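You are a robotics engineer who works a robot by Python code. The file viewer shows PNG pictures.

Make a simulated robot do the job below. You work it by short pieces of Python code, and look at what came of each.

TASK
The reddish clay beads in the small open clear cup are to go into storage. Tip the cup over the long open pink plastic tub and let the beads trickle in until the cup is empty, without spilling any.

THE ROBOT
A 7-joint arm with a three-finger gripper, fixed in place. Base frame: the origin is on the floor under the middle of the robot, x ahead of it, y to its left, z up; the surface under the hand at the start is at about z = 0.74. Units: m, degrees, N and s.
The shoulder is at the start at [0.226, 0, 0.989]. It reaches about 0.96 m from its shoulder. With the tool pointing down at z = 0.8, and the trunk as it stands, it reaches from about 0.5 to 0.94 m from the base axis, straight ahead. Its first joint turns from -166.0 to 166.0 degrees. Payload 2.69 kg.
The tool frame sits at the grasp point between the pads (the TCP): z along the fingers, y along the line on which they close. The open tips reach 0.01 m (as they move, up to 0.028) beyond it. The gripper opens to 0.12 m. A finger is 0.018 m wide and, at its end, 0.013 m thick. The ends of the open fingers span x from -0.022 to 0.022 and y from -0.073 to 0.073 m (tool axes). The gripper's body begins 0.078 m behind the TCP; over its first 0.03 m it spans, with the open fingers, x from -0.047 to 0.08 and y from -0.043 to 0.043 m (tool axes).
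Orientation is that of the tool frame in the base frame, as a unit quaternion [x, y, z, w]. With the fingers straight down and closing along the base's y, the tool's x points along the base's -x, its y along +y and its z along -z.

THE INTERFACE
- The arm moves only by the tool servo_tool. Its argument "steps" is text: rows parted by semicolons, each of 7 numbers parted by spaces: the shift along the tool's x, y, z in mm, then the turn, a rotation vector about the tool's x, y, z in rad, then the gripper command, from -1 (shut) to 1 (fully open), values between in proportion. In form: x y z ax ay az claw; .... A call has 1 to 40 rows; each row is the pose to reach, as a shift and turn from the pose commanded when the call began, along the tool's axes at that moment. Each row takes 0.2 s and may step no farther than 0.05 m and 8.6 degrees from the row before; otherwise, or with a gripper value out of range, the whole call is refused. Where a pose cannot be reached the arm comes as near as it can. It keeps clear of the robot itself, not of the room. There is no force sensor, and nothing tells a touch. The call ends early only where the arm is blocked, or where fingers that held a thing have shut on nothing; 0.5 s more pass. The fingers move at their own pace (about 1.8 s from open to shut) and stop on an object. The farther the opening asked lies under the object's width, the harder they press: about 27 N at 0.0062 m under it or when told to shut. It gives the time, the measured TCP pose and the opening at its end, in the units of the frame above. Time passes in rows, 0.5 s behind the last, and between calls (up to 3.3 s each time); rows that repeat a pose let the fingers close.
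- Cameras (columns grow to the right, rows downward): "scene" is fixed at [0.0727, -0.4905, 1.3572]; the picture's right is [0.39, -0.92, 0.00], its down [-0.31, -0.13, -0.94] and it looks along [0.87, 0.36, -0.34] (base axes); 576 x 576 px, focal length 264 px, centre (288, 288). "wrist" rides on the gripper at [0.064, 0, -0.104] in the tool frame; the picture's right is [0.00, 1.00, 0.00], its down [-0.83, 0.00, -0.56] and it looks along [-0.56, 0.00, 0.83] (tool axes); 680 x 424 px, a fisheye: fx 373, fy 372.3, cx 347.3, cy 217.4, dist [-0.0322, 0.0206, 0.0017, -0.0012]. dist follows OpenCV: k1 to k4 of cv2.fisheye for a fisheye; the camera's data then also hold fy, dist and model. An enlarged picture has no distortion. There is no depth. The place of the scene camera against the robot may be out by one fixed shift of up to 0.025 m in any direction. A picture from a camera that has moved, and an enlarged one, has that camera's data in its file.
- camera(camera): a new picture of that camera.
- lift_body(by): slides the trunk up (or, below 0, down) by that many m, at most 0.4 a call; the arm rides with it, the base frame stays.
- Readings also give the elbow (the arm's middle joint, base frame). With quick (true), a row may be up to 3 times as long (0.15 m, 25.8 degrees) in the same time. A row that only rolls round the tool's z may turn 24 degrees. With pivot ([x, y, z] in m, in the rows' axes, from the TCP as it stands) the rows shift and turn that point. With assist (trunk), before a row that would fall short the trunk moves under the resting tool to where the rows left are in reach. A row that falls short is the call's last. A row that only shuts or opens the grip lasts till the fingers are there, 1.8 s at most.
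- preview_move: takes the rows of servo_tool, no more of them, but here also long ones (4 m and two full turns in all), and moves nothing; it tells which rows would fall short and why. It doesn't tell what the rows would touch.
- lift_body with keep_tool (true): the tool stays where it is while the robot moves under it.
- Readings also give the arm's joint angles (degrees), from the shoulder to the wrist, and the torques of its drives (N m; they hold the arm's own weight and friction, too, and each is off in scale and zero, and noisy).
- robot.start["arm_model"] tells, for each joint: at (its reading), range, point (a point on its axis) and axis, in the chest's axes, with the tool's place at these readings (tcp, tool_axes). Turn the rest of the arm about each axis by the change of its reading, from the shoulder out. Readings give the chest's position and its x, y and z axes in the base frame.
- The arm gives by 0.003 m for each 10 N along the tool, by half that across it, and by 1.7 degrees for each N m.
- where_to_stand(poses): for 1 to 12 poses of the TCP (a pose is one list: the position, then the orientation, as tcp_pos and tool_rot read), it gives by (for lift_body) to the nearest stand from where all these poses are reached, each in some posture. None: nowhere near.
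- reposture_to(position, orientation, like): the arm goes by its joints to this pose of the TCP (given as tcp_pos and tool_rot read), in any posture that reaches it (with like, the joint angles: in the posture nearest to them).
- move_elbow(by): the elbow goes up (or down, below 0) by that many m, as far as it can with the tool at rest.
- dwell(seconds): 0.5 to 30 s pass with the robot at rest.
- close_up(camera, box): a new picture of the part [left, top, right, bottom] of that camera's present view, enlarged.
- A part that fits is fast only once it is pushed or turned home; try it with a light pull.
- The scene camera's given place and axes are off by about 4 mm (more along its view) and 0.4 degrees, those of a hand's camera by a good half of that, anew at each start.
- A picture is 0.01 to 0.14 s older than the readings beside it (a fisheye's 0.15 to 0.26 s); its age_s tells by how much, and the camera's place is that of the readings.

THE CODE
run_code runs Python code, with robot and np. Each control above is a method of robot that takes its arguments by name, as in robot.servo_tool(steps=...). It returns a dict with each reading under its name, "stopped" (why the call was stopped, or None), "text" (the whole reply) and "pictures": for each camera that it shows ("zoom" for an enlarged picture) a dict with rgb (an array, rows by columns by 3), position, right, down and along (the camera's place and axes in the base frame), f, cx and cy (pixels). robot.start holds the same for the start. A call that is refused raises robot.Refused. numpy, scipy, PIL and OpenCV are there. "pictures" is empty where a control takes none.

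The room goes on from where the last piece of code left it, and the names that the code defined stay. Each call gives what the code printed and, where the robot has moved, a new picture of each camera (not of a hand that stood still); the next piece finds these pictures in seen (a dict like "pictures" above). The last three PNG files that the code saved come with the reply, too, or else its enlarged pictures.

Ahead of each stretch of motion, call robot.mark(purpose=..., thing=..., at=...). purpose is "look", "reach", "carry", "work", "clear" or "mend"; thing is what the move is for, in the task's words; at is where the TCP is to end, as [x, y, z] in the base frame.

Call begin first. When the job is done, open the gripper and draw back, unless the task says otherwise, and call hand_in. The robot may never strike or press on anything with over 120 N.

Request:
begin()

```text
The code runs in /workdir/runs/start0.
time_s: 0.0
tcp_pos: [0.5133, 0.0142, 1.1021]
tool_rot: [0.0, 1.0, 0.0, 0.0]
width: 0.12
joint angles: [-70.0, 114.6, 44.3, 113.9, 44.6, 115.2, 115.0]
joint torques: [-0.56, 10.7, -7.11, -4.1, -0.05, 0.23, 0.04]
elbow: [0.3574, 0.2874, 1.164]
trunk travel left (down, up): [-0.566, 0.047]
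chest position: [0.1261, 0.0005, 0.9894]
chest axes: [[1.0, 0.0, 0.0], [0.0, 1.0, 0.0], [0.0, 0.0, 1.0]]
at 0 s; pictures: scene, wrist
```

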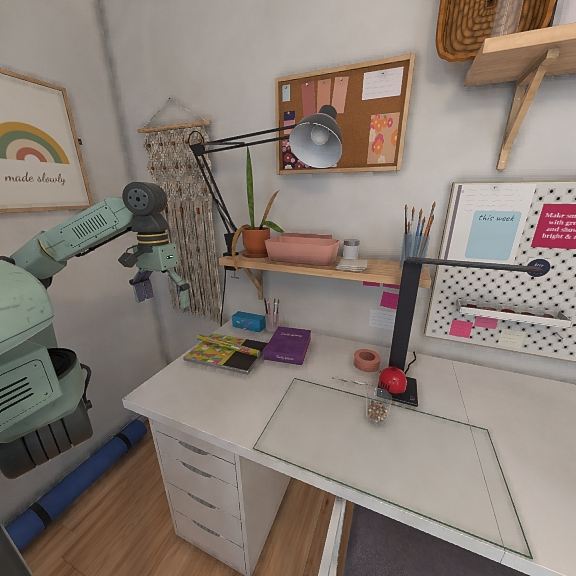

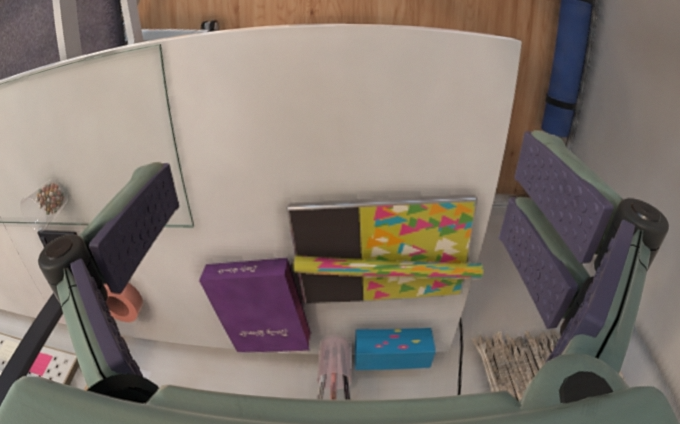

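```python
import json
from PIL import Image
print(robot.start.keys())
print(robot.start['text'])
print(robot.start['arm_model'])
for k,p in robot.start['pictures'].items():
    print(k,{a:b for a,b in p.items() if a!='rgb'})
z1=robot.close_up(camera='scene',box=[330,350,426,446])
z2=robot.close_up(camera='scene',box=[250,200,370,320])
z3=robot.close_up(camera='wrist',box=[0,150,110,260])
for z in (z1,z2,z3):
    p=z['pictures']['zoom']; print({a:b for a,b in p.items() if a!='rgb'},p['rgb'].shape)
```

```text
dict_keys(['stopped', 'text', 'time_s', 'tcp_pos', 'tool_rot', 'width', 'joint angles', 'joint torques', 'elbow', 'trunk travel left (down, up)', 'chest position', 'chest axes', 'pictures', 'arm_model'])
time_s: 0.0
tcp_pos: [0.5133, 0.0142, 1.1021]
tool_rot: [0.0, 1.0, 0.0, 0.0]
width: 0.12
joint angles: [-70.0, 114.6, 44.3, 113.9, 44.6, 115.2, 115.0]
joint torques: [-0.56, 10.7, -7.11, -4.1, -0.05, 0.23, 0.04]
elbow: [0.3574, 0.2874, 1.164]
trunk travel left (down, up): [-0.566, 0.047]
chest position: [0.1261, 0.0005, 0.9894]
chest axes: [[1.0, 0.0, 0.0], [0.0, 1.0, 0.0], [0.0, 0.0, 1.0]]
{'at': [-70.04, 114.63, 44.31, 113.92, 44.56, 115.16, 114.95], 'range': [[-164.0, 164.0], [-66.0, 124.0], [-147.0, 147.0], [2.0, 147.0], [-164.0, 164.0], [-115.0, 115.0], [-172.0, 172.0]], 'point': [[0.1, 0.0, 0.1], [0.1, 0.0, 0.0], [0.1335, 0.0923, 0.045], [0.2313, 0.2893, 0.173], [0.2931, 0.2149, 0.2448], [0.3865, 0.014, 0.349], [0.3865, 0.014, 0.279]], 'axis': [[0.0, 0.0, -1.0], [0.9399, -0.3413, 0.0], [0.3103, 0.8544, 0.4168], [0.772, 0.0294, -0.635], [0.3813, -0.8207, 0.4256], [0.9069, 0.4214, 0.0], [0.0002, -0.0004, -1.0]], 'slides': [False, False, False, False, False, False, False], 'tcp': [0.3865, 0.0139, 0.1136], 'tool_axes': [[-1.0, 0.0005, -0.0002], [0.0005, 1.0, -0.0004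], [0.0002, -0.0004, -1.0]]}
scene {'position': array([ 0.0727, -0.4905,  1.3572]), 'right': array([ 0.3876, -0.9218,  0.    ]), 'down': array([-0.3149, -0.1324, -0.9399]), 'along': array([ 0.8664,  0.3643, -0.3416]), 'f': 264.2, 'cx': 288.0, 'cy': 288.0, 'age_s': 0.063}
wrist {'position': array([0.4494, 0.0133, 1.2044]), 'right': array([-0.005,  1.   , -0.001]), 'down': array([0.8316, 0.0046, 0.5553]), 'along': array([ 0.5553,  0.0019, -0.8316]), 'f': 373.0, 'cx': 347.3, 'cy': 217.4, 'fy': 372.3, 'dist': array([-0.0322,  0.0206,  0.0017, -0.0012]), 'model': 'fisheye', 'age_s': 0.256}
{'position': array([ 0.0727, -0.4905,  1.3572]), 'right': array([ 0.3876, -0.9218,  0.    ]), 'down': array([-0.3149, -0.1324, -0.9399]), 'along': array([ 0.8664,  0.3643, -0.3416]), 'f': 1585.3, 'cx': -252.0, 'cy': -372.0, 'age_s': 0.063} (576, 576, 3)
{'position': array([ 0.0727, -0.4905,  1.3572]), 'right': array([ 0.3876, -0.9218,  0.    ]), 'down': array([-0.3149, -0.1324, -0.9399]), 'along': array([ 0.8664,  0.3643, -0.3416]), 'f': 1268.2, 'cx': 182.4, 'cy': 422.4, 'age_s': 0.063} (576, 576, 3)
{'position': array([0.4494, 0.0133, 1.2044]), 'right': array([-0.005,  1.   , -0.001]), 'down': array([0.8316, 0.0046, 0.5553]), 'along': array([ 0.5553,  0.0019, -0.8316]), 'f': 1042.5, 'cx': 1460.4, 'cy': 393.2, 'age_s': 0.256} (680, 680, 3)
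at 0 s; pictures: 002_zoom.png, 003_zoom.png, 004_zoom.png
```

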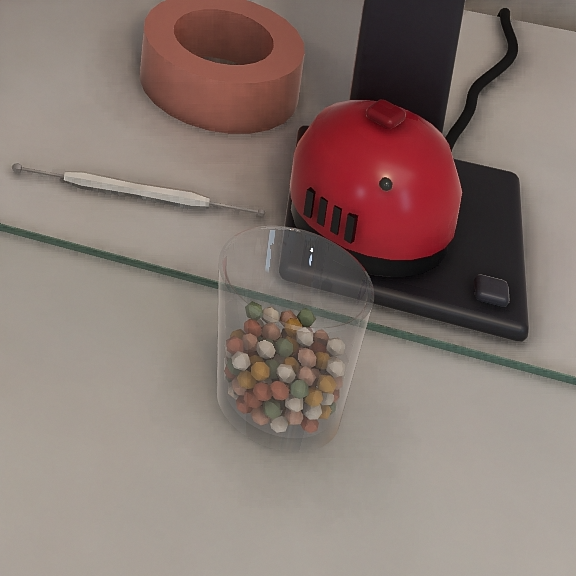

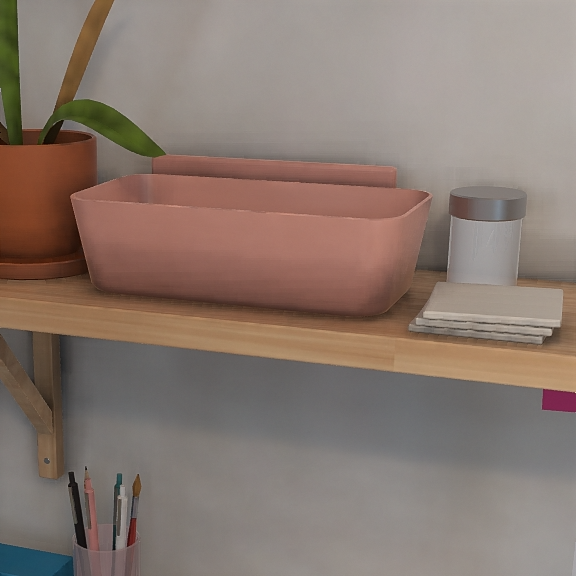

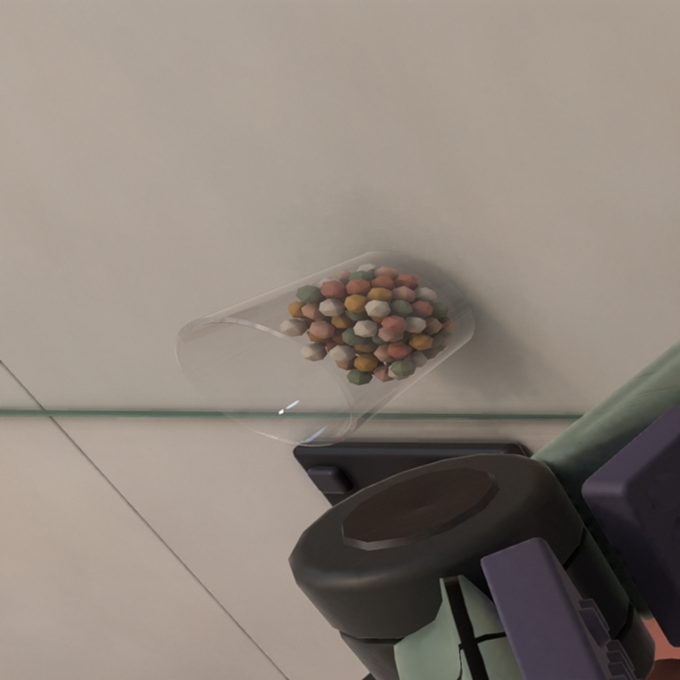

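```python
import cv2
from scipy.spatial.transform import Rotation as Rot
Z={}
Z['cup_s']=z1['pictures']['zoom'];Z['tub_s']=z2['pictures']['zoom'];Z['cup_w']=z3['pictures']['zoom']
S0=robot.start['pictures']['scene'];W0=robot.start['pictures']['wrist']
def ray(p,u,v):
    if p.get('model')=='fisheye':
        K=np.array([[p['f'],0,p['cx']],[0,p['fy'],p['cy']],[0,0,1]])
        x,y=cv2.fisheye.undistortPoints(np.array([[[u,v]]],float),K,np.array(p['dist']))[0,0]
    else:
        x=(u-p['cx'])/p['f'];y=(v-p['cy'])/p['f']
    d=p['right']*x+p['down']*y+p['along']
    return np.array(p['position']),d/np.linalg.norm(d)
def onplane(p,u,v,val,ax=2):
    o,d=ray(p,u,v);return o+d*(val-o[ax])/d[ax]
def proj(p,X):
    X=np.atleast_2d(X)-p['position']
    c=np.stack([X@p['right'],X@p['down'],X@p['along']],1)
    if p.get('model')=='fisheye':
        r=np.hypot(c[:,0],c[:,1]);th=np.arctan2(r,c[:,2]);k=p['dist']
        td=th*(1+k[0]*th**2+k[1]*th**4+k[2]*th**6+k[3]*th**8)
        return np.stack([p['cx']+p['f']*td*c[:,0]/np.maximum(r,1e-9),p['cy']+p['fy']*td*c[:,1]/np.maximum(r,1e-9)],1)
    return np.stack([p['cx']+p['f']*c[:,0]/c[:,2],p['cy']+p['f']*c[:,1]/c[:,2]],1)
def tri(*obs):
    A=np.zeros((3,3));b=np.zeros(3);R=[]
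    for p,u,v in obs:
        o,d=ray(p,u,v);M=np.eye(3)-np.outer(d,d);A+=M;b+=M@o;R.append((o,M))
    X=np.linalg.solve(A,b)
    return X,[float(np.linalg.norm(M@(X-o))) for o,M in R]
def zoom(cam,box,name=None):
    p=robot.close_up(camera=cam,box=[int(b) for b in box])['pictures']['zoom']
    if name: Z[name]=p
    return p
np.set_printoptions(precision=4,suppress=True)
zoom('scene',[170,60,410,300],'upper')
zoom('scene',[330,220,570,460],'right')
zoom('scene',[90,160,250,320],'hand')
```

```text
at 0 s; pictures: 005_zoom.png, 006_zoom.png, 007_zoom.png
```

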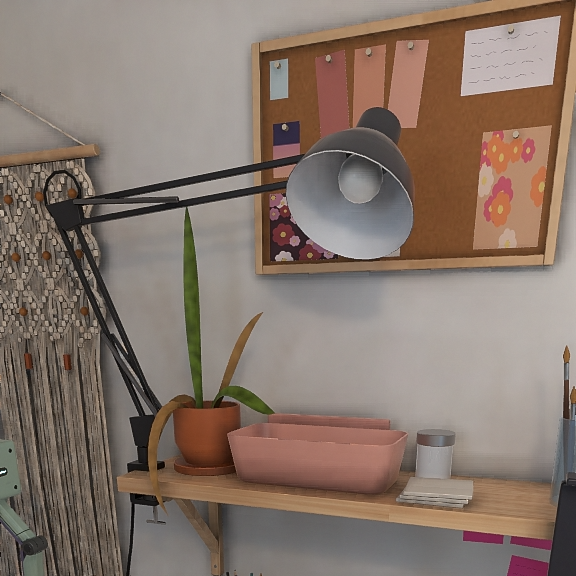

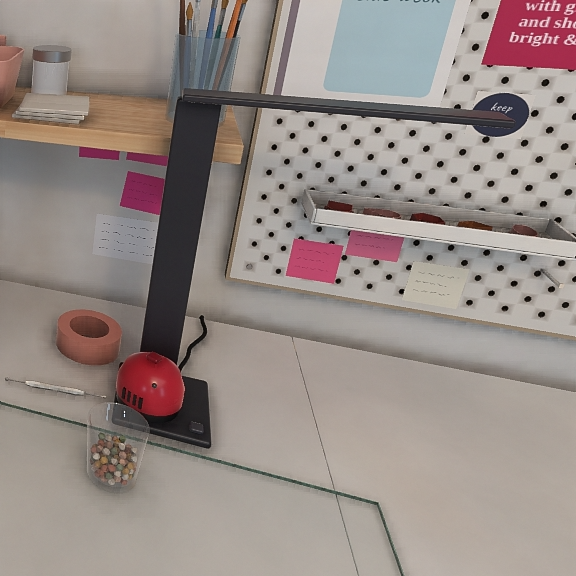

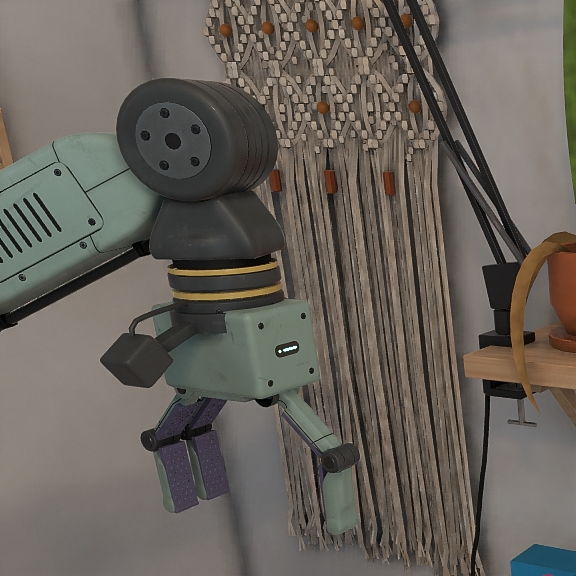

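```python
zoom('wrist',[120,10,360,250],'wA')
zoom('wrist',[180,170,500,400],'wB')
zoom('scene',[170,280,330,440],'sB')
```

```text
at 0 s; pictures: 008_zoom.png, 009_zoom.png, 010_zoom.png
```

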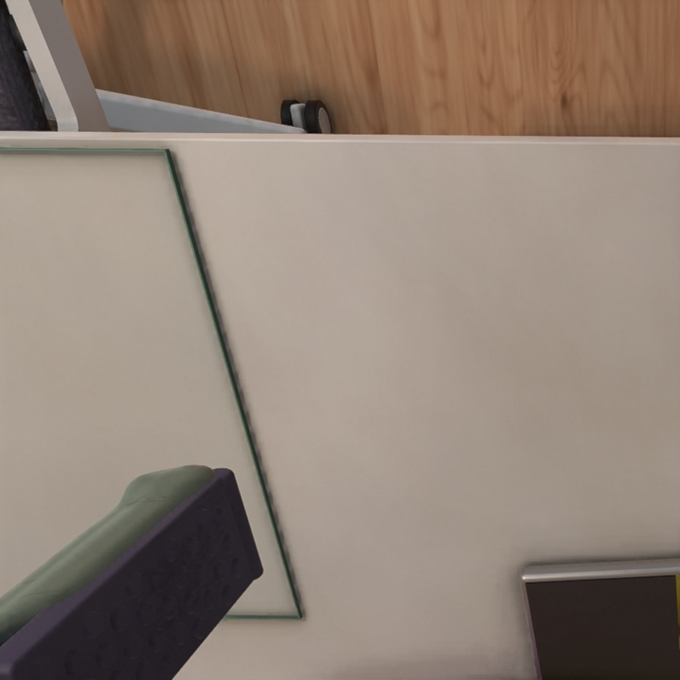

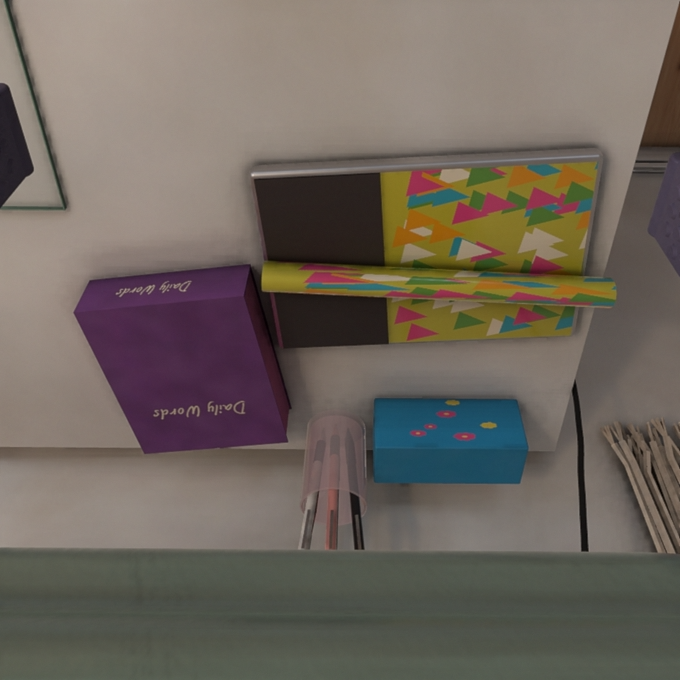

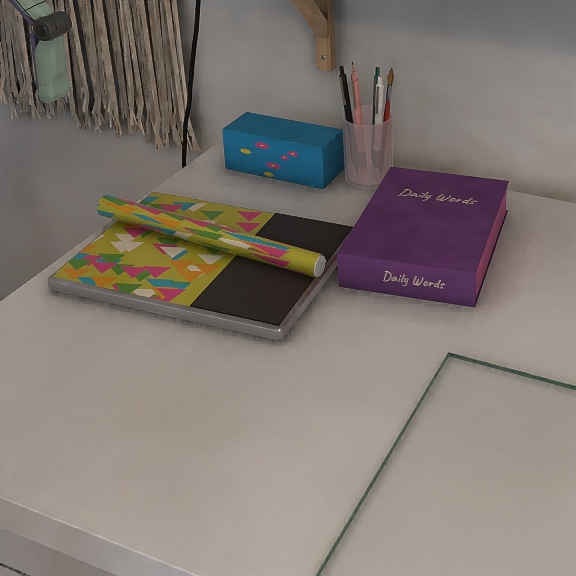

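```python
zoom('scene',[210,400,306,496],'sC')
zoom('scene',[105,240,201,336],'sH')
pairs={
'mat_far':((Z['wA'],301,617),(Z['sB'],449,354)),
'mat_near':((Z['wA'],168,151),(S0,253.5,449)),
'book_tr_far':((Z['wB'],144,453),(Z['sB'],509,181)),
'book_tl_far':((Z['wB'],287,441),(Z['sB'],391,167)),
'book_tr_near':((Z['wB'],76,313),(Z['sB'],476,273)),
'blue_top_far_r':((Z['wB'],374,483),(Z['sB'],344,130)),
'blue_top_far_l':((Z['wB'],521,483),(Z['sB'],246,112)),
'blue_top_near_l':((Z['wB'],528,450),(Z['sB'],222,129)),
'table_corner':((W0,520,40),(S0,123,398)),
}
for k,v in pairs.items():
    print(k,tri(*v),onplane(*v[0],0.74),onplane(*v[1],0.74))
print('cup top',tri((Z['cup_s'],297,278),(Z['cup_w'],265,382)))
print('cup bottom',tri((Z['cup_s'],282,400),(Z['cup_w'],405,310)))
```

```text
mat_far (array([ 0.7651, -0.2241,  0.7598]), [0.00019618848106854936, 0.0001961884810687001]) [ 0.7789 -0.2345  0.74  ] [ 0.7883 -0.2153  0.74  ]
mat_near (array([ 0.4851, -0.2246,  0.7545]), [0.0011478360965628735, 0.001147836096562959]) [ 0.4873 -0.2331  0.74  ] [ 0.4938 -0.2178  0.74  ]
book_tr_far (array([ 1.0319, -0.1953,  0.8014]), [0.000733967120959832, 0.0007339671209598743]) [ 1.1191 -0.2266  0.74  ] [ 1.1394 -0.1624  0.74  ]
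book_tl_far (array([ 1.0079, -0.0527,  0.8032]), [0.00018112671961740732, 0.00018112671961747475]) [ 1.0962 -0.0631  0.74  ] [ 1.1142 -0.0028  0.74  ]
book_tr_near (array([ 0.8463, -0.221 ,  0.7975]), [0.00047083022212455236, 0.0004708302221246154]) [ 0.9016 -0.2538  0.74  ] [ 0.9266 -0.1933  0.74  ]
blue_top_far_r (array([1.0485, 0.0317, 0.8198]), [0.001110951289171076, 0.0011109512891713477]) [1.1753 0.0354 0.74  ] [1.1908 0.1084 0.74  ]
blue_top_far_l (array([1.0415, 0.1738, 0.8231]), [0.001662556795595744, 0.0016625567955957667]) [1.1741 0.2091 0.74  ] [1.1882 0.2755 0.74  ]
blue_top_near_l (array([0.9846, 0.172 , 0.8252]), [0.002896104133877115, 0.002896104133877298]) [1.1108 0.2081 0.74  ] [1.1241 0.2756 0.74  ]
table_corner (array([0.4779, 0.2305, 0.7577]), [0.0029959380526745974, 0.0029959380526746664]) [0.4813 0.2368 0.74  ] [0.488  0.2546 0.74  ]
cup top (array([ 0.6964, -0.4965,  0.834 ]), [0.002293562436538443, 0.0022935624365385786])
cup bottom (array([ 0.6997, -0.4983,  0.7622]), [0.0006468053924651109, 0.0006468053924648533])
at 0 s; pictures: 011_zoom.png, 012_zoom.png
```

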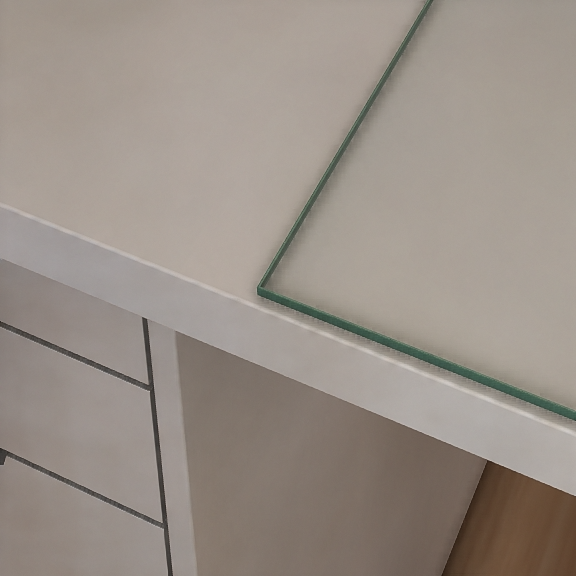

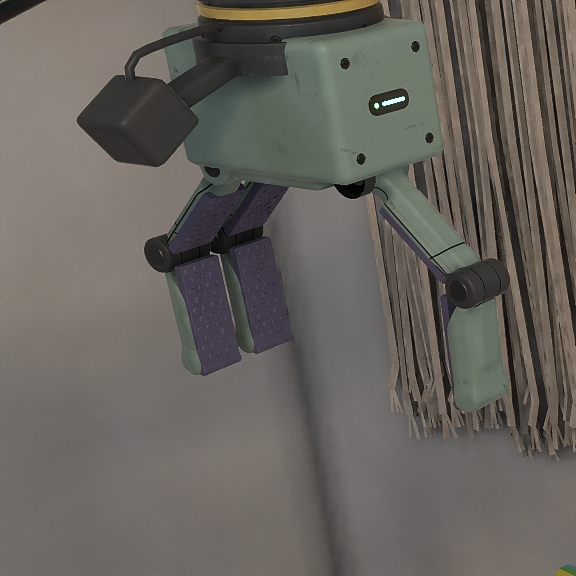

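```python
T=np.array([0.5133,0.0142,1.1021])
tips=np.array([[-0.022,0.06,-0.01],[-0.004,0.06,-0.01],[0.004,0.06,-0.01],[0.022,0.06,-0.01],[-0.009,-0.06,-0.01],[0.009,-0.06,-0.01],[-0.009,-0.073,-0.01],[0.009,-0.073,-0.01],[-0.064,0,0.104]])+T
print(proj(Z['sH'],tips))
print(proj(W0,tips))
print(proj(Z['wA'],tips))
zoom('wrist',[480,110,680,340],'wF')
print(proj(Z['wF'],tips))
```

```text
[[236.0288 390.4481]
 [272.3537 374.7584]
 [287.9645 368.0156]
 [321.9536 353.3348]
 [484.032  425.5993]
 [516.1694 408.2628]
 [509.9093 431.0359]
 [541.6523 413.4375]
 [197.041  165.54  ]]
[[522.5364 139.0519]
 [512.5116 184.0811]
 [507.9112 202.5656]
 [497.5556 240.5569]
 [182.5739 170.2985]
 [192.3119 212.1652]
 [152.5947 171.5811]
 [163.5639 212.1577]
 [608.1789 467.9943]]
[[1063.5682  410.5327]
 [1030.3389  519.1099]
 [1017.1954  562.0565]
 [ 990.6462  648.8061]
 [ 268.336   486.9629]
 [ 296.2692  584.1538]
 [ 184.6734  486.5566]
 [ 218.8648  583.7959]
 [ 162.032   127.1615]]
[[ 103.0208  153.0405]
 [  73.8219  248.4482]
 [  62.2726  286.1857]
 [  38.9436  362.4133]
 [-595.7561  220.2003]
 [-571.211   305.6028]
 [-669.271   219.8433]
 [-639.2268  305.2883]
 [-689.1662  -95.96  ]]
at 0 s; pictures: 013_zoom.png
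```

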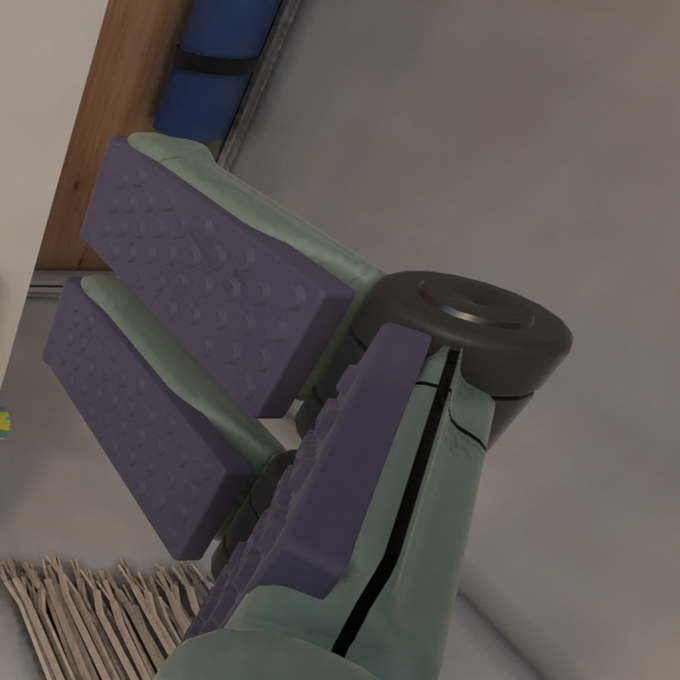

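```python
from scipy.optimize import least_squares
def adj(p,dt,dr,local=False):
    q=dict(p);B=np.stack([p['right'],p['down'],p['along']],1)
    if local: dt=B@dt;dr=B@dr
    R=Rot.from_rotvec(dr).as_matrix()
    q['position']=np.array(p['position'])+dt
    for k in('right','down','along'): q[k]=R@p[k]
    return q
def isS(p): return np.linalg.norm(p['position']-S0['position'])<1e-6
def cal(p,x=None):
    x=CAL if x is None else x
    return adj(p,x[0:3],x[3:6]) if isS(p) else adj(p,x[6:9],x[9:12],True)
pairs['mat_near']=((Z['wA'],168,151),(Z['sC'],258,287))
known=[(Z['sH'],203,375,tips[0]),(Z['sH'],241,361,tips[1]),(Z['sH'],256,353,tips[2]),(Z['sH'],292,340,tips[3]),
 (Z['wF'],112,137,tips[0]),(Z['wF'],79,238,tips[1]),(Z['wF'],69,277,tips[2]),(Z['wF'],42,357,tips[3])]
def res(x):
    r=list(x[0:3]/0.015)+list(x[3:6]/0.005)+list(x[6:9]/0.002)+list(x[9:12]/0.003)+list(x[12:15]/0.0015)
    for k,v in pairs.items():
        ob=[(cal(p,x),u,w) for p,u,w in v]
        X,_=tri(*ob)
        for p,u,w in ob:
            s=max(1.0,p['f']*0.0015)
            r+=list((proj(p,X)[0]-[u,w])/s)
        if k=='table_corner': r.append((X[2]-x[15])/0.002)
        if k.startswith('mat'): r.append((X[2]-x[15]-0.004)/0.001)
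    r.append((x[15]-0.74)/0.004)
    for p,u,w,X in known:
        r+=list((proj(cal(p,x),X+x[12:15])[0]-[u,w])/(3 if isS(p) else 8))
    return np.array(r)
s=least_squares(res,np.r_[np.zeros(15),0.74]);CAL=s.x;print(CAL,s.cost)
for k,v in pairs.items(): print(k,tri(*[(cal(p),u,w) for p,u,w in v]))
print('cup top',tri((cal(Z['cup_s']),297,278),(cal(Z['cup_w']),265,382)))
print('cup bottom',tri((cal(Z['cup_s']),282,400),(cal(Z['cup_w']),405,310)))
print('wall',onplane(cal(Z['wB']),50,448,CAL[15]),onplane(cal(Z['wB']),557,450,CAL[15]),onplane(cal(Z['right']),292,337,CAL[15]),onplane(cal(Z['right']),570,392,CAL[15]))
def circ(c,r,n=72,ax=np.array([0,0,1.])):
    ax=ax/np.linalg.norm(ax);a=np.cross(ax,[0.3,0.9,0.1]);a/=np.linalg.norm(a);b=np.cross(ax,a)
    t=np.linspace(0,2*np.pi,n)[:,None];return np.array(c)+r*(np.cos(t)*a+np.sin(t)*b)
def overlay(p,polys,name,scale=1,dots=False,gain=1):
    im=cv2.resize(np.ascontiguousarray(p['rgb']),None,fx=scale,fy=scale,interpolation=cv2.INTER_CUBIC)
    if gain!=1: im=np.clip((im.astype(float)-np.median(im))*gain+128,0,255).astype(np.uint8)
    for P in polys:
        uv=proj(cal(p),P)*scale
        if dots:
            for a in uv: cv2.circle(im,(int(round(a[0])),int(round(a[1]))),1,(0,255,0),-1)
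        else: cv2.polylines(im,[np.round(uv).astype(np.int32)],False,(0,255,0),1)
    Image.fromarray(im).save(name)
overlay(Z['cup_s'],[],'a.png',2,gain=2);overlay(Z['cup_w'],[],'b.png',2,gain=2)
```

```text
[-0.0037 -0.0147 -0.0086  0.0029 -0.0053 -0.0039  0.0001  0.0015  0.0011
  0.0004 -0.0038 -0.0039 -0.001   0.0001 -0.      0.741 ] 9.890500278255708
mat_far (array([ 0.7786, -0.2348,  0.7446]), [0.00019672528165886566, 0.000196725281658837])
mat_near (array([ 0.4893, -0.2339,  0.7446]), [0.0004740051834607001, 0.00047400518346075733])
book_tr_far (array([ 1.0564, -0.2049,  0.7857]), [7.9482152265243e-05, 7.948215226540666e-05])
book_tl_far (array([ 1.0349, -0.0572,  0.7854]), [4.766239736716155e-05, 4.76623973668189e-05])
book_tr_near (array([ 0.8631, -0.2316,  0.7825]), [3.657119589693464e-06, 3.657119589428959e-06])
blue_top_far_r (array([1.0802, 0.0312, 0.8008]), [0.000585235131908395, 0.000585235131908181])
blue_top_far_l (array([1.0781, 0.1815, 0.801 ]), [0.00022313719848789383, 0.00022313719848818803])
blue_top_near_l (array([1.0186, 0.1796, 0.803 ]), [0.0013499668814035656, 0.001349966881403381])
table_corner (array([0.4833, 0.2304, 0.7449]), [0.001507890758782228, 0.0015078907587821875])
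cup top (array([ 0.7046, -0.5128,  0.8239]), [8.773386716100402e-05, 8.773386716078325e-05])
cup bottom (array([ 0.7079, -0.5143,  0.7511]), [0.0011246939917598172, 0.0011246939917597485])
wall [ 1.1133 -0.333   0.741 ] [1.1083 0.2379 0.741 ] [ 1.1139 -0.7558  0.741 ] [ 1.1142 -1.099   0.741 ]
at 0 s; pictures: a.png, b.png
```

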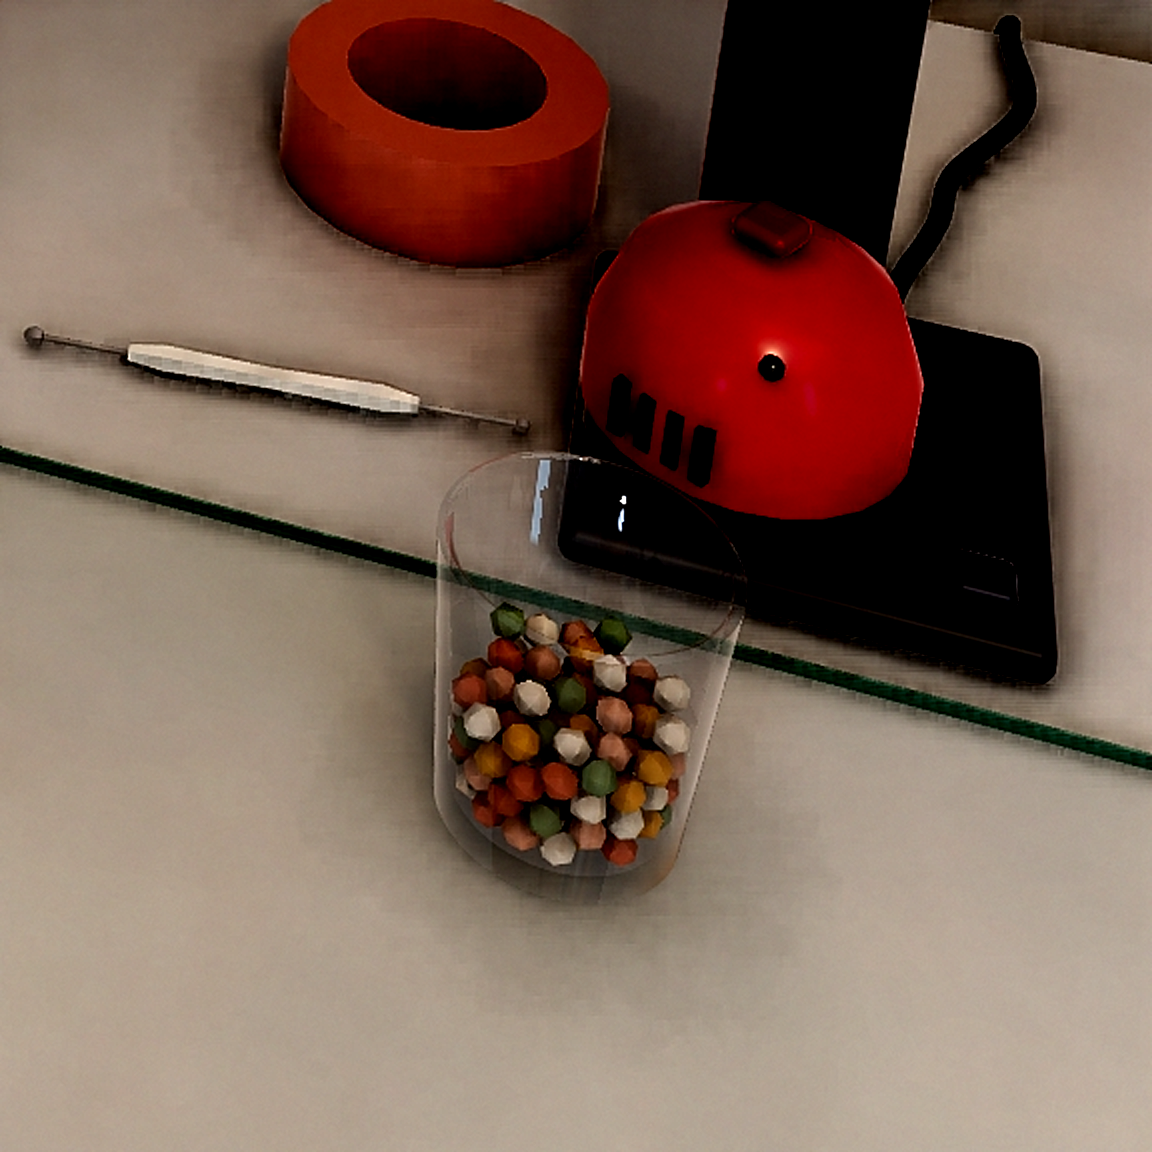

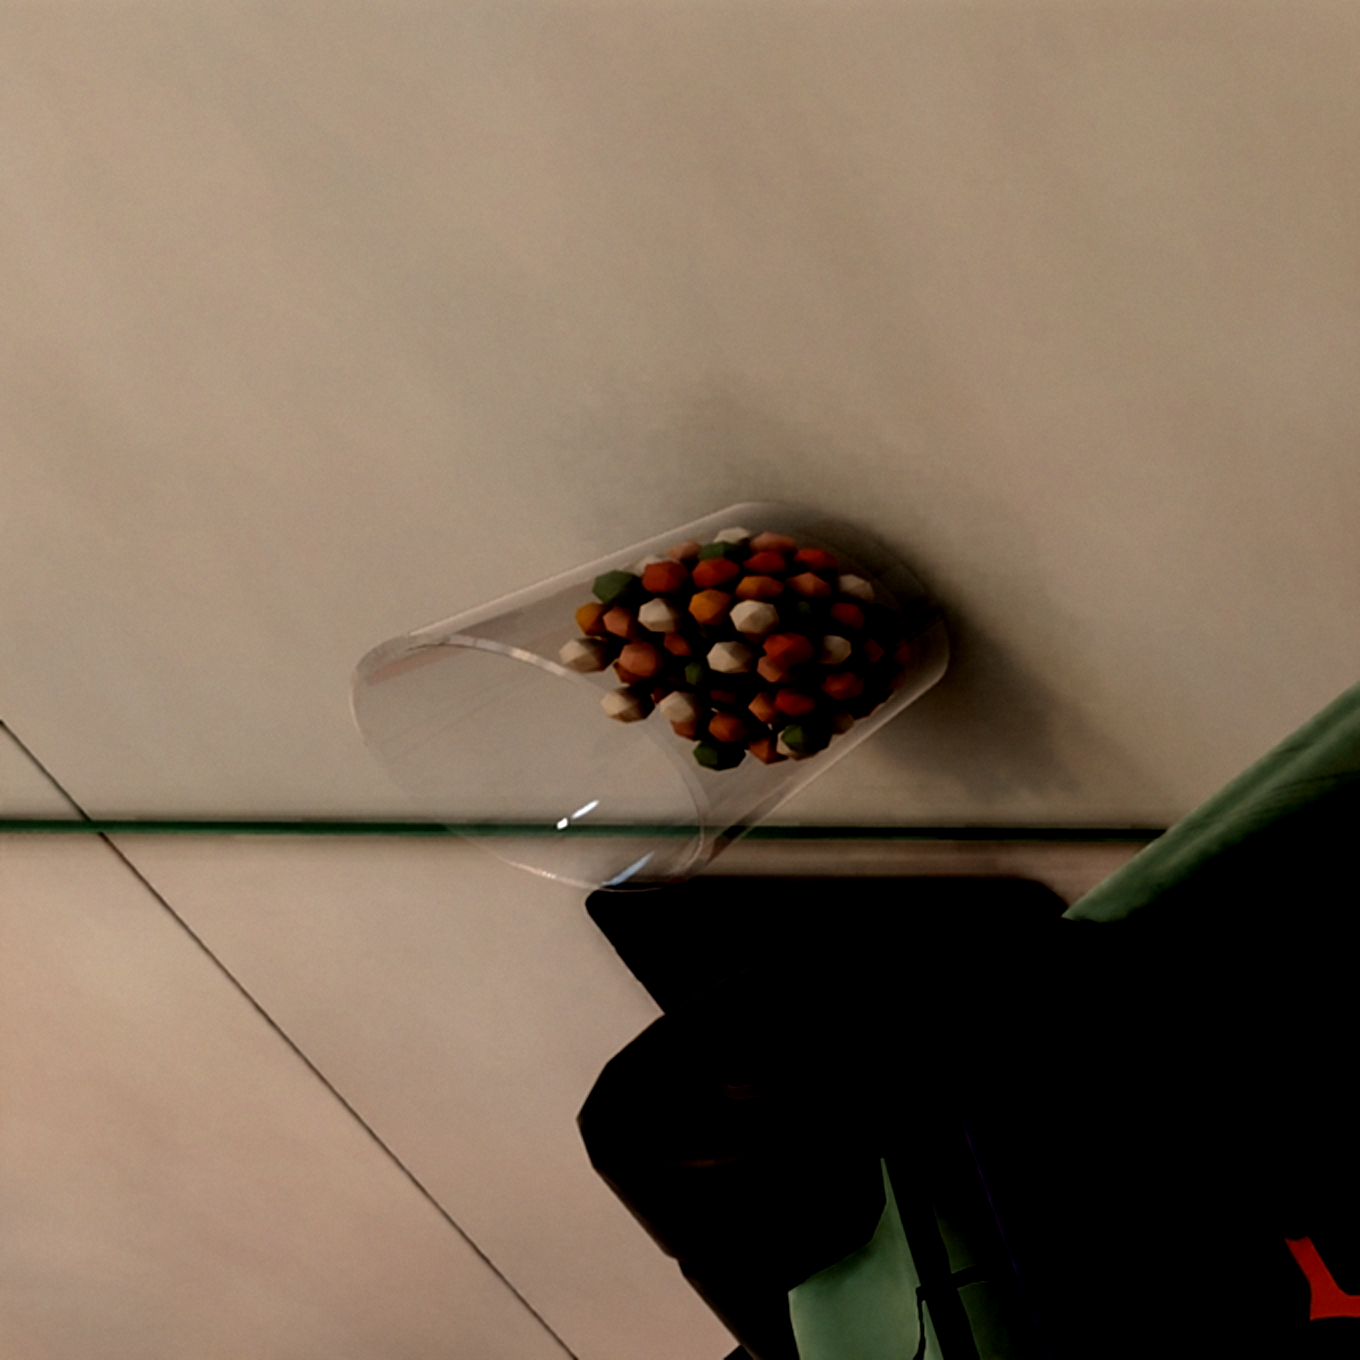

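```python
rim_s=np.array([[437,530],[460,480],[530,452],[600,461],[690,502],[746,580],[730,630],[650,655],[490,600]])/2
rim_w=np.array([[351,695],[370,655],[420,635],[500,645],[705,830],[690,875],[630,891],[550,877],[450,828],[365,745]])/2
bot_s=np.array([[434,800],[450,840],[490,872],[560,900],[640,897],[676,865]])/2
bot_w=np.array([[750,503],[790,503],[850,526],[935,605],[950,650],[940,680]])/2
def dist_to(p,P,uv):
    a=proj(cal(p),P);return np.array([np.min(np.linalg.norm(a-u,axis=1)) for u in uv])
def rc(x):
    top=circ([x[0],x[1],x[2]],x[3],2000);bot=circ([x[0],x[1],0.745],x[4],2000)
    return np.r_[dist_to(Z['cup_s'],top,rim_s),dist_to(Z['cup_w'],top,rim_w),dist_to(Z['cup_s'],bot,bot_s),dist_to(Z['cup_w'],bot,bot_w)]
s=least_squares(rc,[0.705,-0.513,0.824,0.032,0.027],diff_step=1e-4);CUP=s.x;print(CUP,np.abs(s.fun).max())
ts=cal(Z['tub_s'])
print('bracket on wall',onplane(ts,47,478,1.12,0))
print('shelf back edge',onplane(ts,430,271,1.12,0),onplane(ts,570,282,1.12,0))
zs=onplane(ts,430,271,1.12,0)[2]
print('shelf front',onplane(ts,0,297,zs),onplane(ts,575,356,zs))
print('tub base front',onplane(ts,100,292,zs),onplane(ts,370,317,zs),onplane(ts,410,292,zs))
for h in (0.06,0.07,0.08,0.09):
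    print(h,[onplane(ts,u,v,zs+h) for u,v in [(80,199),(385,219),(430,193),(135,174)]])
r=cal(Z['right'])
print('lampbase',onplane(r,210,447,0.741),onplane(r,208,382,0.752),onplane(r,114,425,0.741))
for x in (0.88,0.91): print('post',onplane(r,178,365,x,0),onplane(r,142,350,x,0),onplane(r,180,95,x,0),onplane(r,220,105,x,0))
zp=onplane(r,200,95,0.9,0)[2];print('bar end',onplane(r,515,120,zp))
```

```text
[ 0.706  -0.5125  0.8241  0.0332  0.0264] 3.869565478722725
bracket on wall [1.12   0.0814 0.8622]
shelf back edge [ 1.12   -0.2943  1.1092] [ 1.12   -0.4085  1.11  ]
shelf front [ 0.9026 -0.0047  1.1092] [ 0.9076 -0.4361  1.1092]
tub base front [ 0.9469 -0.0694  1.1092] [ 0.9534 -0.286   1.1092] [ 1.0403 -0.2956  1.1092]
0.06 [array([ 1.012 , -0.0206,  1.1692]), array([ 1.0203, -0.2773,  1.1692]), array([ 1.1527, -0.2833,  1.1692]), array([ 1.1545, -0.0056,  1.1692])]
0.07 [array([ 0.9594, -0.0476,  1.1792]), array([ 0.9672, -0.29  ,  1.1792]), array([ 1.0923, -0.2957,  1.1792]), array([ 1.094 , -0.0335,  1.1792])]
0.08 [array([ 0.9069, -0.0746,  1.1892]), array([ 0.9142, -0.3027,  1.1892]), array([ 1.0319, -0.3081,  1.1892]), array([ 1.0335, -0.0613,  1.1892])]
0.09 [array([ 0.8543, -0.1016,  1.1992]), array([ 0.8612, -0.3154,  1.1992]), array([ 0.9715, -0.3204,  1.1992]), array([ 0.9729, -0.0892,  1.1992])]
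lampbase [ 0.8057 -0.624   0.741 ] [ 0.9256 -0.6243  0.752 ] [ 0.7993 -0.5085  0.741 ]
post [ 0.88   -0.5785  0.7997] [ 0.88   -0.531   0.8107] [ 0.88   -0.5303  1.1711] [ 0.88   -0.5746  1.1631]
post [ 0.91   -0.5812  0.7794] [ 0.91   -0.532   0.7908] [ 0.91   -0.5312  1.1645] [ 0.91   -0.5771  1.1563]
bar end [ 0.9036 -0.8526  1.1687]
at 0 s; pictures: none, as the robot has not moved
```

```python
from scipy.spatial.transform import Slerp
AM=robot.start['arm_model'];Q0=np.array(AM['at']);PT=np.array(AM['point']);AX=np.array(AM['axis']);RNG=np.array(AM['range'])
CH=np.array(robot.start['chest position'])
def fk(q,ch=CH):
    R=np.eye(3);t=np.zeros(3);pts=[]
    for i in range(7):
        pts.append(R@PT[i]+t+ch)
        Ri=Rot.from_rotvec(AX[i]/np.linalg.norm(AX[i])*np.radians(q[i]-Q0[i])).as_matrix()
        t=t+R@(PT[i]-Ri@PT[i]);R=R@Ri
    return R@np.array(AM['tcp'])+t+ch,Rot.from_matrix(R@np.array(AM['tool_axes']).T),np.array(pts)
def ik(p,R,q0,ch=CH):
    def f(q):
        a,B,_=fk(q,ch);return np.r_[(a-p)*1000,(B*R.inv()).as_rotvec()*300,(q-q0)*0.02]
    s=least_squares(f,np.clip(q0,RNG[:,0]+.01,RNG[:,1]-.01),bounds=(RNG[:,0],RNG[:,1]));return s.x,np.linalg.norm(s.fun[:6])
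def side(az,pitch):
    az,pitch=np.radians([az,pitch]);z=np.array([np.cos(az)*np.cos(pitch),np.sin(az)*np.cos(pitch),-np.sin(pitch)])
    x=np.array([np.cos(az)*np.sin(pitch),np.sin(az)*np.sin(pitch),np.cos(pitch)]);return Rot.from_matrix(np.stack([x,np.cross(z,x),z],1))
cmd_p=np.array(robot.start['tcp_pos']);cmd_R=Rot.from_quat(robot.start['tool_rot'])
def rows(poses,p0=None,R0=None):
    p0=cmd_p if p0 is None else p0;R0=cmd_R if R0 is None else R0
    out=[]
    for p,R,g in poses:
        d=R0.inv().apply(np.array(p)-p0)*1000;r=(R0.inv()*R).as_rotvec()
        out.append('%.2f %.2f %.2f %.5f %.5f %.5f %.4f'%(*d,*r,g))
    return '; '.join(out)
A=25
Rg=side(-42,A);Pg=np.array([0.706,-0.5125,0.787])
way=[(np.array([0.62,-0.25,1.05]),side(-20,40)*Rot.from_rotvec([0,0,np.radians(60)]),1),(Pg-0.1*Rg.apply([0,0,1]),Rg,1),(Pg,Rg,1),(Pg+[0,0.02,0.12],Rg,1),(np.array([0.78,-0.28,1.26]),side(-18,A),1),(np.array([0.995,-0.24,1.26]),side(-10,A),1)]
for sgn in (-1,1):
    w=way+[(np.array([0.995,-0.18+sgn*0.07,1.24]),Rot.from_rotvec([sgn*np.radians(t),0,0])*side(-sgn*20*min(1,t/90),A),1) for t in (40,80,120)]
    q=Q0.copy();pp,RR=cmd_p,cmd_R
    for p,R,g in w:
        sl=Slerp([0,1],Rot.concatenate([RR,R]))
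        for u in np.linspace(0,1,7)[1:]:
            q,e=ik(pp+(p-pp)*u,sl(u),q)
        pp,RR=p,R
        print(q.round(0),round(e,2),fk(q)[2][3],fk(q)[2][5])
    print(robot.preview_move(steps=rows(w))['text'])
```

```text
[-43. 124.  62. 131.  97.  76. -24.] 0.01 [0.4601 0.1733 1.2045] [ 0.4505 -0.1883  1.2013]
[-11.  86.  98. 123. 162.  70. -86.] 0.0 [0.5851 0.0354 0.9622] [ 0.4801 -0.3091  0.9287]
[ -3.  85. 101. 104. 164.  59. -87.] 0.0 [ 0.5857 -0.0164  0.9535] [ 0.5474 -0.3698  0.8865]
[ -7.  97.  92. 109. 148.  61. -80.] 0.0 [0.5855 0.0092 1.0297] [ 0.5474 -0.3498  1.0065]
[-25. 121.  60.  91. 111.  80. -57.] 0.0 [0.5089 0.0993 1.1922] [ 0.5771 -0.2141  1.3595]
[ -3. 118.  73.  40. 116.  65. -31.] 0.01 [ 0.5406 -0.018   1.1672] [ 0.7849 -0.203   1.3595]
[ -4. 114.  69.  46. 122.  66. -79.] 0.0 [ 0.5507 -0.0095  1.1488] [ 0.7842 -0.2114  1.3374]
[ -10.  107.   58.   53.  121.   60. -110.] 0.0 [0.5646 0.027  1.1142] [ 0.7918 -0.1634  1.3215]
[ -14.   93.   48.   67.  130.   46. -143.] 0.0 [0.5803 0.0609 1.031 ] [ 0.7945 -0.1274  1.2535]
would fall short: row 7 (row 7: the arm is stretched; short by 0.019 m and 280.0 degrees; another posture of the arm reaches the last pose; with assist the robot looks for a place from which the rows are in reach)
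[-43. 124.  62. 131.  97.  76. -24.] 0.01 [0.4601 0.1733 1.2045] [ 0.4505 -0.1883  1.2013]
[-11.  86.  98. 123. 162.  70. -86.] 0.0 [0.5851 0.0354 0.9622] [ 0.4801 -0.3091  0.9287]
[ -3.  85. 101. 104. 164.  59. -87.] 0.0 [ 0.5857 -0.0164  0.9535] [ 0.5474 -0.3698  0.8865]
[ -7.  97.  92. 109. 148.  61. -80.] 0.0 [0.5855 0.0092 1.0297] [ 0.5474 -0.3498  1.0065]
[-25. 121.  60.  91. 111.  80. -57.] 0.0 [0.5089 0.0993 1.1922] [ 0.5771 -0.2141  1.3595]
[ -3. 118.  73.  40. 116.  65. -31.] 0.01 [ 0.5406 -0.018   1.1672] [ 0.7849 -0.203   1.3595]
[-16. 121.  82.  54. 120.  72.  -7.] 0.0 [0.5296 0.0536 1.179 ] [ 0.7842 -0.1487  1.3374]
[ -9. 124.  94.  49. 124.  76.  25.] 0.0 [0.528  0.012  1.1884] [ 0.7918 -0.1967  1.3214]
[ -7. 124. 105.  56. 139.  79.  44.] 0.0 [0.5315 0.0056 1.1833] [ 0.7945 -0.2326  1.2534]
every row is in reach
at 0 s; pictures: scene, wrist
```

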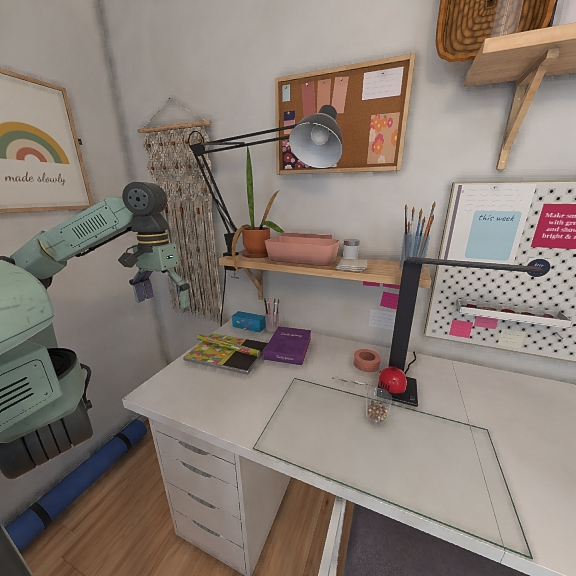

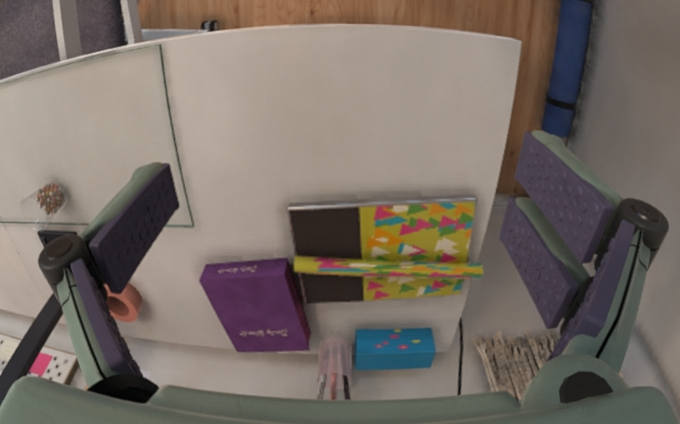

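```python
A=17;AZ=-38
Rg=side(AZ,A);Pg=np.array([0.706,-0.5125,0.786]);zg=Rg.apply([0,0,1])
Ppre=Pg-0.10*zg+[0,0,0.012]
def bez(P,u):
    P=[np.array(a,float) for a in P]
    while len(P)>1: P=[a*(1-u)+b*u for a,b in zip(P[:-1],P[1:])]
    return P[0]
P_start=cmd_p.copy()
def reach(u):
    R=side(AZ,90+(A-90)*(1-(1-u)**1.8))*Rot.from_rotvec([0,0,np.radians(180+AZ)*(1-u)])
    p=bez([P_start,[0.70,-0.20,1.17],Ppre+[0.01,0.07,0.16],Ppre],u)
    return p,R,1
print((reach(0)[1].inv()*cmd_R).magnitude())
def wcam(p,R):
    q=dict(W0);q['position']=p+R.apply([0.064,0,-0.104]);q['right']=R.apply([0,1,0]);q['down']=R.apply([-0.8316,0,-0.5553]);q['along']=R.apply([-0.5553,0,0.8316]);return q
q=Q0.copy()
for u in np.linspace(0,1,11):
    p,R,g=reach(u);q,e=ik(p,R,q);pts=fk(q)[2]
    print(round(u,1),p,q.round(0),round(e,1),'elb',pts[3].round(2),'wr',pts[5].round(2),round(np.linalg.norm(pts[5]-pts[1]),2),proj(wcam(p,R),[[0.93,-0.06,1.185],[0.93,-0.3,1.185]]).round(0).ravel())
r=robot.preview_move(steps=rows([reach(u) for u in np.linspace(0,1,31)[1:]]+[(Pg,Rg,1)]));print(r)
```

```text
2.303328157969851e-16
0.0 [0.5133 0.0142 1.1021] [-70. 115.  45. 114.  45. 115. 115.] 0.0 elb [0.36 0.29 1.16] wr [0.51 0.01 1.34] 0.45 [282. 559. 103. 519.]
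0.1 [ 0.5622 -0.0491  1.1152] [-67. 119.  47. 112.  50. 101. 101.] 0.0 elb [0.37 0.27 1.18] wr [ 0.52 -0.02  1.34] 0.46 [249. 487.  67. 406.]
0.2 [ 0.5982 -0.11    1.1149] [-64. 122.  50. 113.  55.  86.  84.] 0.0 elb [0.38 0.25 1.2 ] wr [ 0.52 -0.05  1.33] 0.45 [232. 448.  57. 318.]
0.3 [ 0.6229 -0.1681  1.1029] [-62. 124.  54. 118.  62.  71.  64.] 0.0 elb [0.39 0.24 1.21] wr [ 0.52 -0.09  1.3 ] 0.43 [209. 438.  58. 260.]
0.4 [ 0.6381 -0.2228  1.0808] [-56. 124.  59. 123.  76.  61.  38.] 0.0 elb [0.41 0.22 1.21] wr [ 0.51 -0.12  1.25] 0.4 [162. 441.  52. 228.]
0.5 [ 0.6457 -0.2738  1.0501] [-49. 124.  66. 128.  95.  54.   7.] 0.0 elb [0.44 0.2  1.2 ] wr [ 0.5  -0.16  1.19] 0.38 [ 88. 438.  27. 205.]
0.6 [ 0.6474 -0.3204  1.0127] [-37. 117.  75. 132. 118.  59. -23.] 0.0 elb [0.5  0.16 1.16] wr [ 0.49 -0.2   1.13] 0.36 [ -5. 411. -17. 172.]
0.7 [ 0.645  -0.3622  0.97  ] [-27. 107.  82. 133. 138.  68. -44.] 0.0 elb [0.55 0.12 1.1 ] wr [ 0.48 -0.23  1.07] 0.35 [-108.  351.  -70.  113.]
0.8 [ 0.6402 -0.3987  0.9238] [-19.  96.  89. 132. 154.  75. -60.] 0.0 elb [0.58 0.08 1.03] wr [ 0.47 -0.26  1.01] 0.36 [-207.  250. -115.   17.]
0.9 [ 0.6348 -0.4293  0.8756] [-11. 102. 103. 129. 164.  74. -90.] 0.0 elb [0.58 0.03 1.06] wr [ 0.46 -0.29  0.95] 0.38 [-283.  104. -133. -115.]
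1.0 [ 0.6306 -0.4536  0.8272] [  12.  124.  132.  124.  164.   70. -139.] 1.1 elb [ 0.53 -0.09  1.17] wr [ 0.45 -0.32  0.9 ] 0.4 [-304.  -79.  -95. -275.]
{'stopped': None, 'text': 'would fall short: row 31 (row 31: joint 2, 5 at its end (1 is at the shoulder); short by 0.082 m and 1.0 degrees; another posture of the arm reaches the last pose; with assist the robot looks for a place from which the rows are in reach)', 'would fall short': 'row 31 (row 31: joint 2, 5 at its end (1 is at the shoulder); short by 0.082 m and 1.0 degrees; another posture of the arm reaches the last pose; with assist the robot looks for a place from which the rows are in reach)', 'pictures': {}}
at 0 s; pictures: scene, wrist
```

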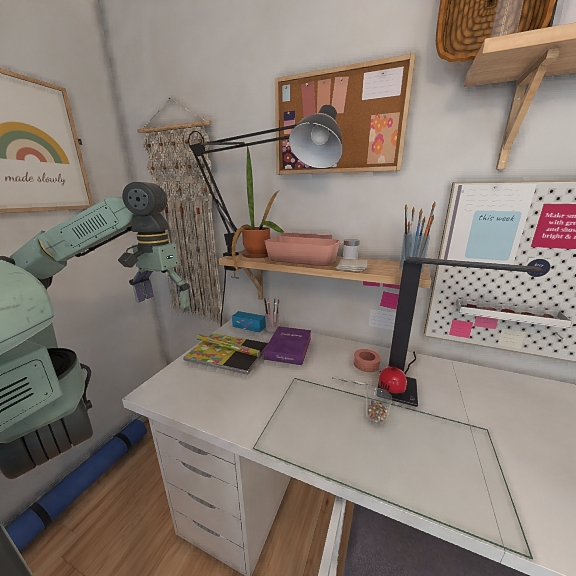

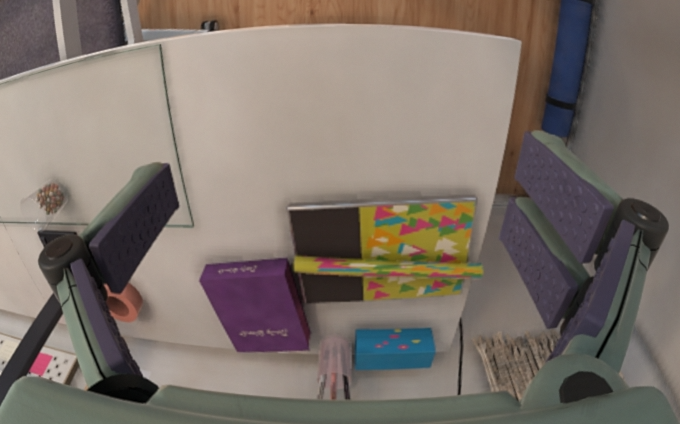

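```python
def ik_e(p,R,q0,ez,ch=CH):
    def f(q):
        a,B,pts=fk(q,ch);return np.r_[(a-p)*1000,(B*R.inv()).as_rotvec()*300,(pts[3][2]-ez)*300]
    s=least_squares(f,q0);return s.x,np.linalg.norm(s.fun)
for A_ in (18,24,30):
  for AZ_ in (-40,-55,-70):
    R=side(AZ_,A_);out=[]
    for ez in (0.9,1.0,1.1):
        q,e=ik_e(Pg,R,np.array([-3,85,101,104,164,59,-87.]),ez);out.append(q.round(0).astype(int))
    print(A_,AZ_,*out)
```

```text
18 -40 [ -4  76  99 104 178  62 -86] [   1   94  113  104  173   61 -107] [  13  112  132  104  169   57 -131]
18 -55 [-11  76  99 104 174  41 -77] [  -6   94  113  104  181   40 -105] [   6  112  132  104  188   42 -136]
18 -70 [-14  76  98  99 155  21 -53] [ -10   94  113   99  193   18 -110] [   2  112  134   99  220   29 -159]
24 -40 [ -3  76  95 103 168  63 -79] [  0  94 109 103 164  59 -99] [  10  111  127  103  161   53 -122]
24 -55 [-10  76  95 103 161  44 -65] [ -6  94 109 103 166  39 -91] [   3  111  127  103  176   36 -124]
24 -70 [-13  76  94  99 138  27 -37] [-10  94 109  99 160  18 -78] [   0  111  129   99  208   19 -146]
30 -40 [ -2  76  91 102 160  65 -72] [  0  93 105 102 154  58 -90] [   8  111  123  102  151   49 -112]
30 -55 [ -8  76  91 102 150  49 -56] [ -6  93 105 102 152  40 -78] [   2  111  123  102  161   32 -108]
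30 -70 [-12  76  90  97 128  35 -28] [ -9  93 105  97 134  22 -52] [  -1  111  125   97  179   12 -117]
at 0 s; pictures: none, as the robot has not moved
```

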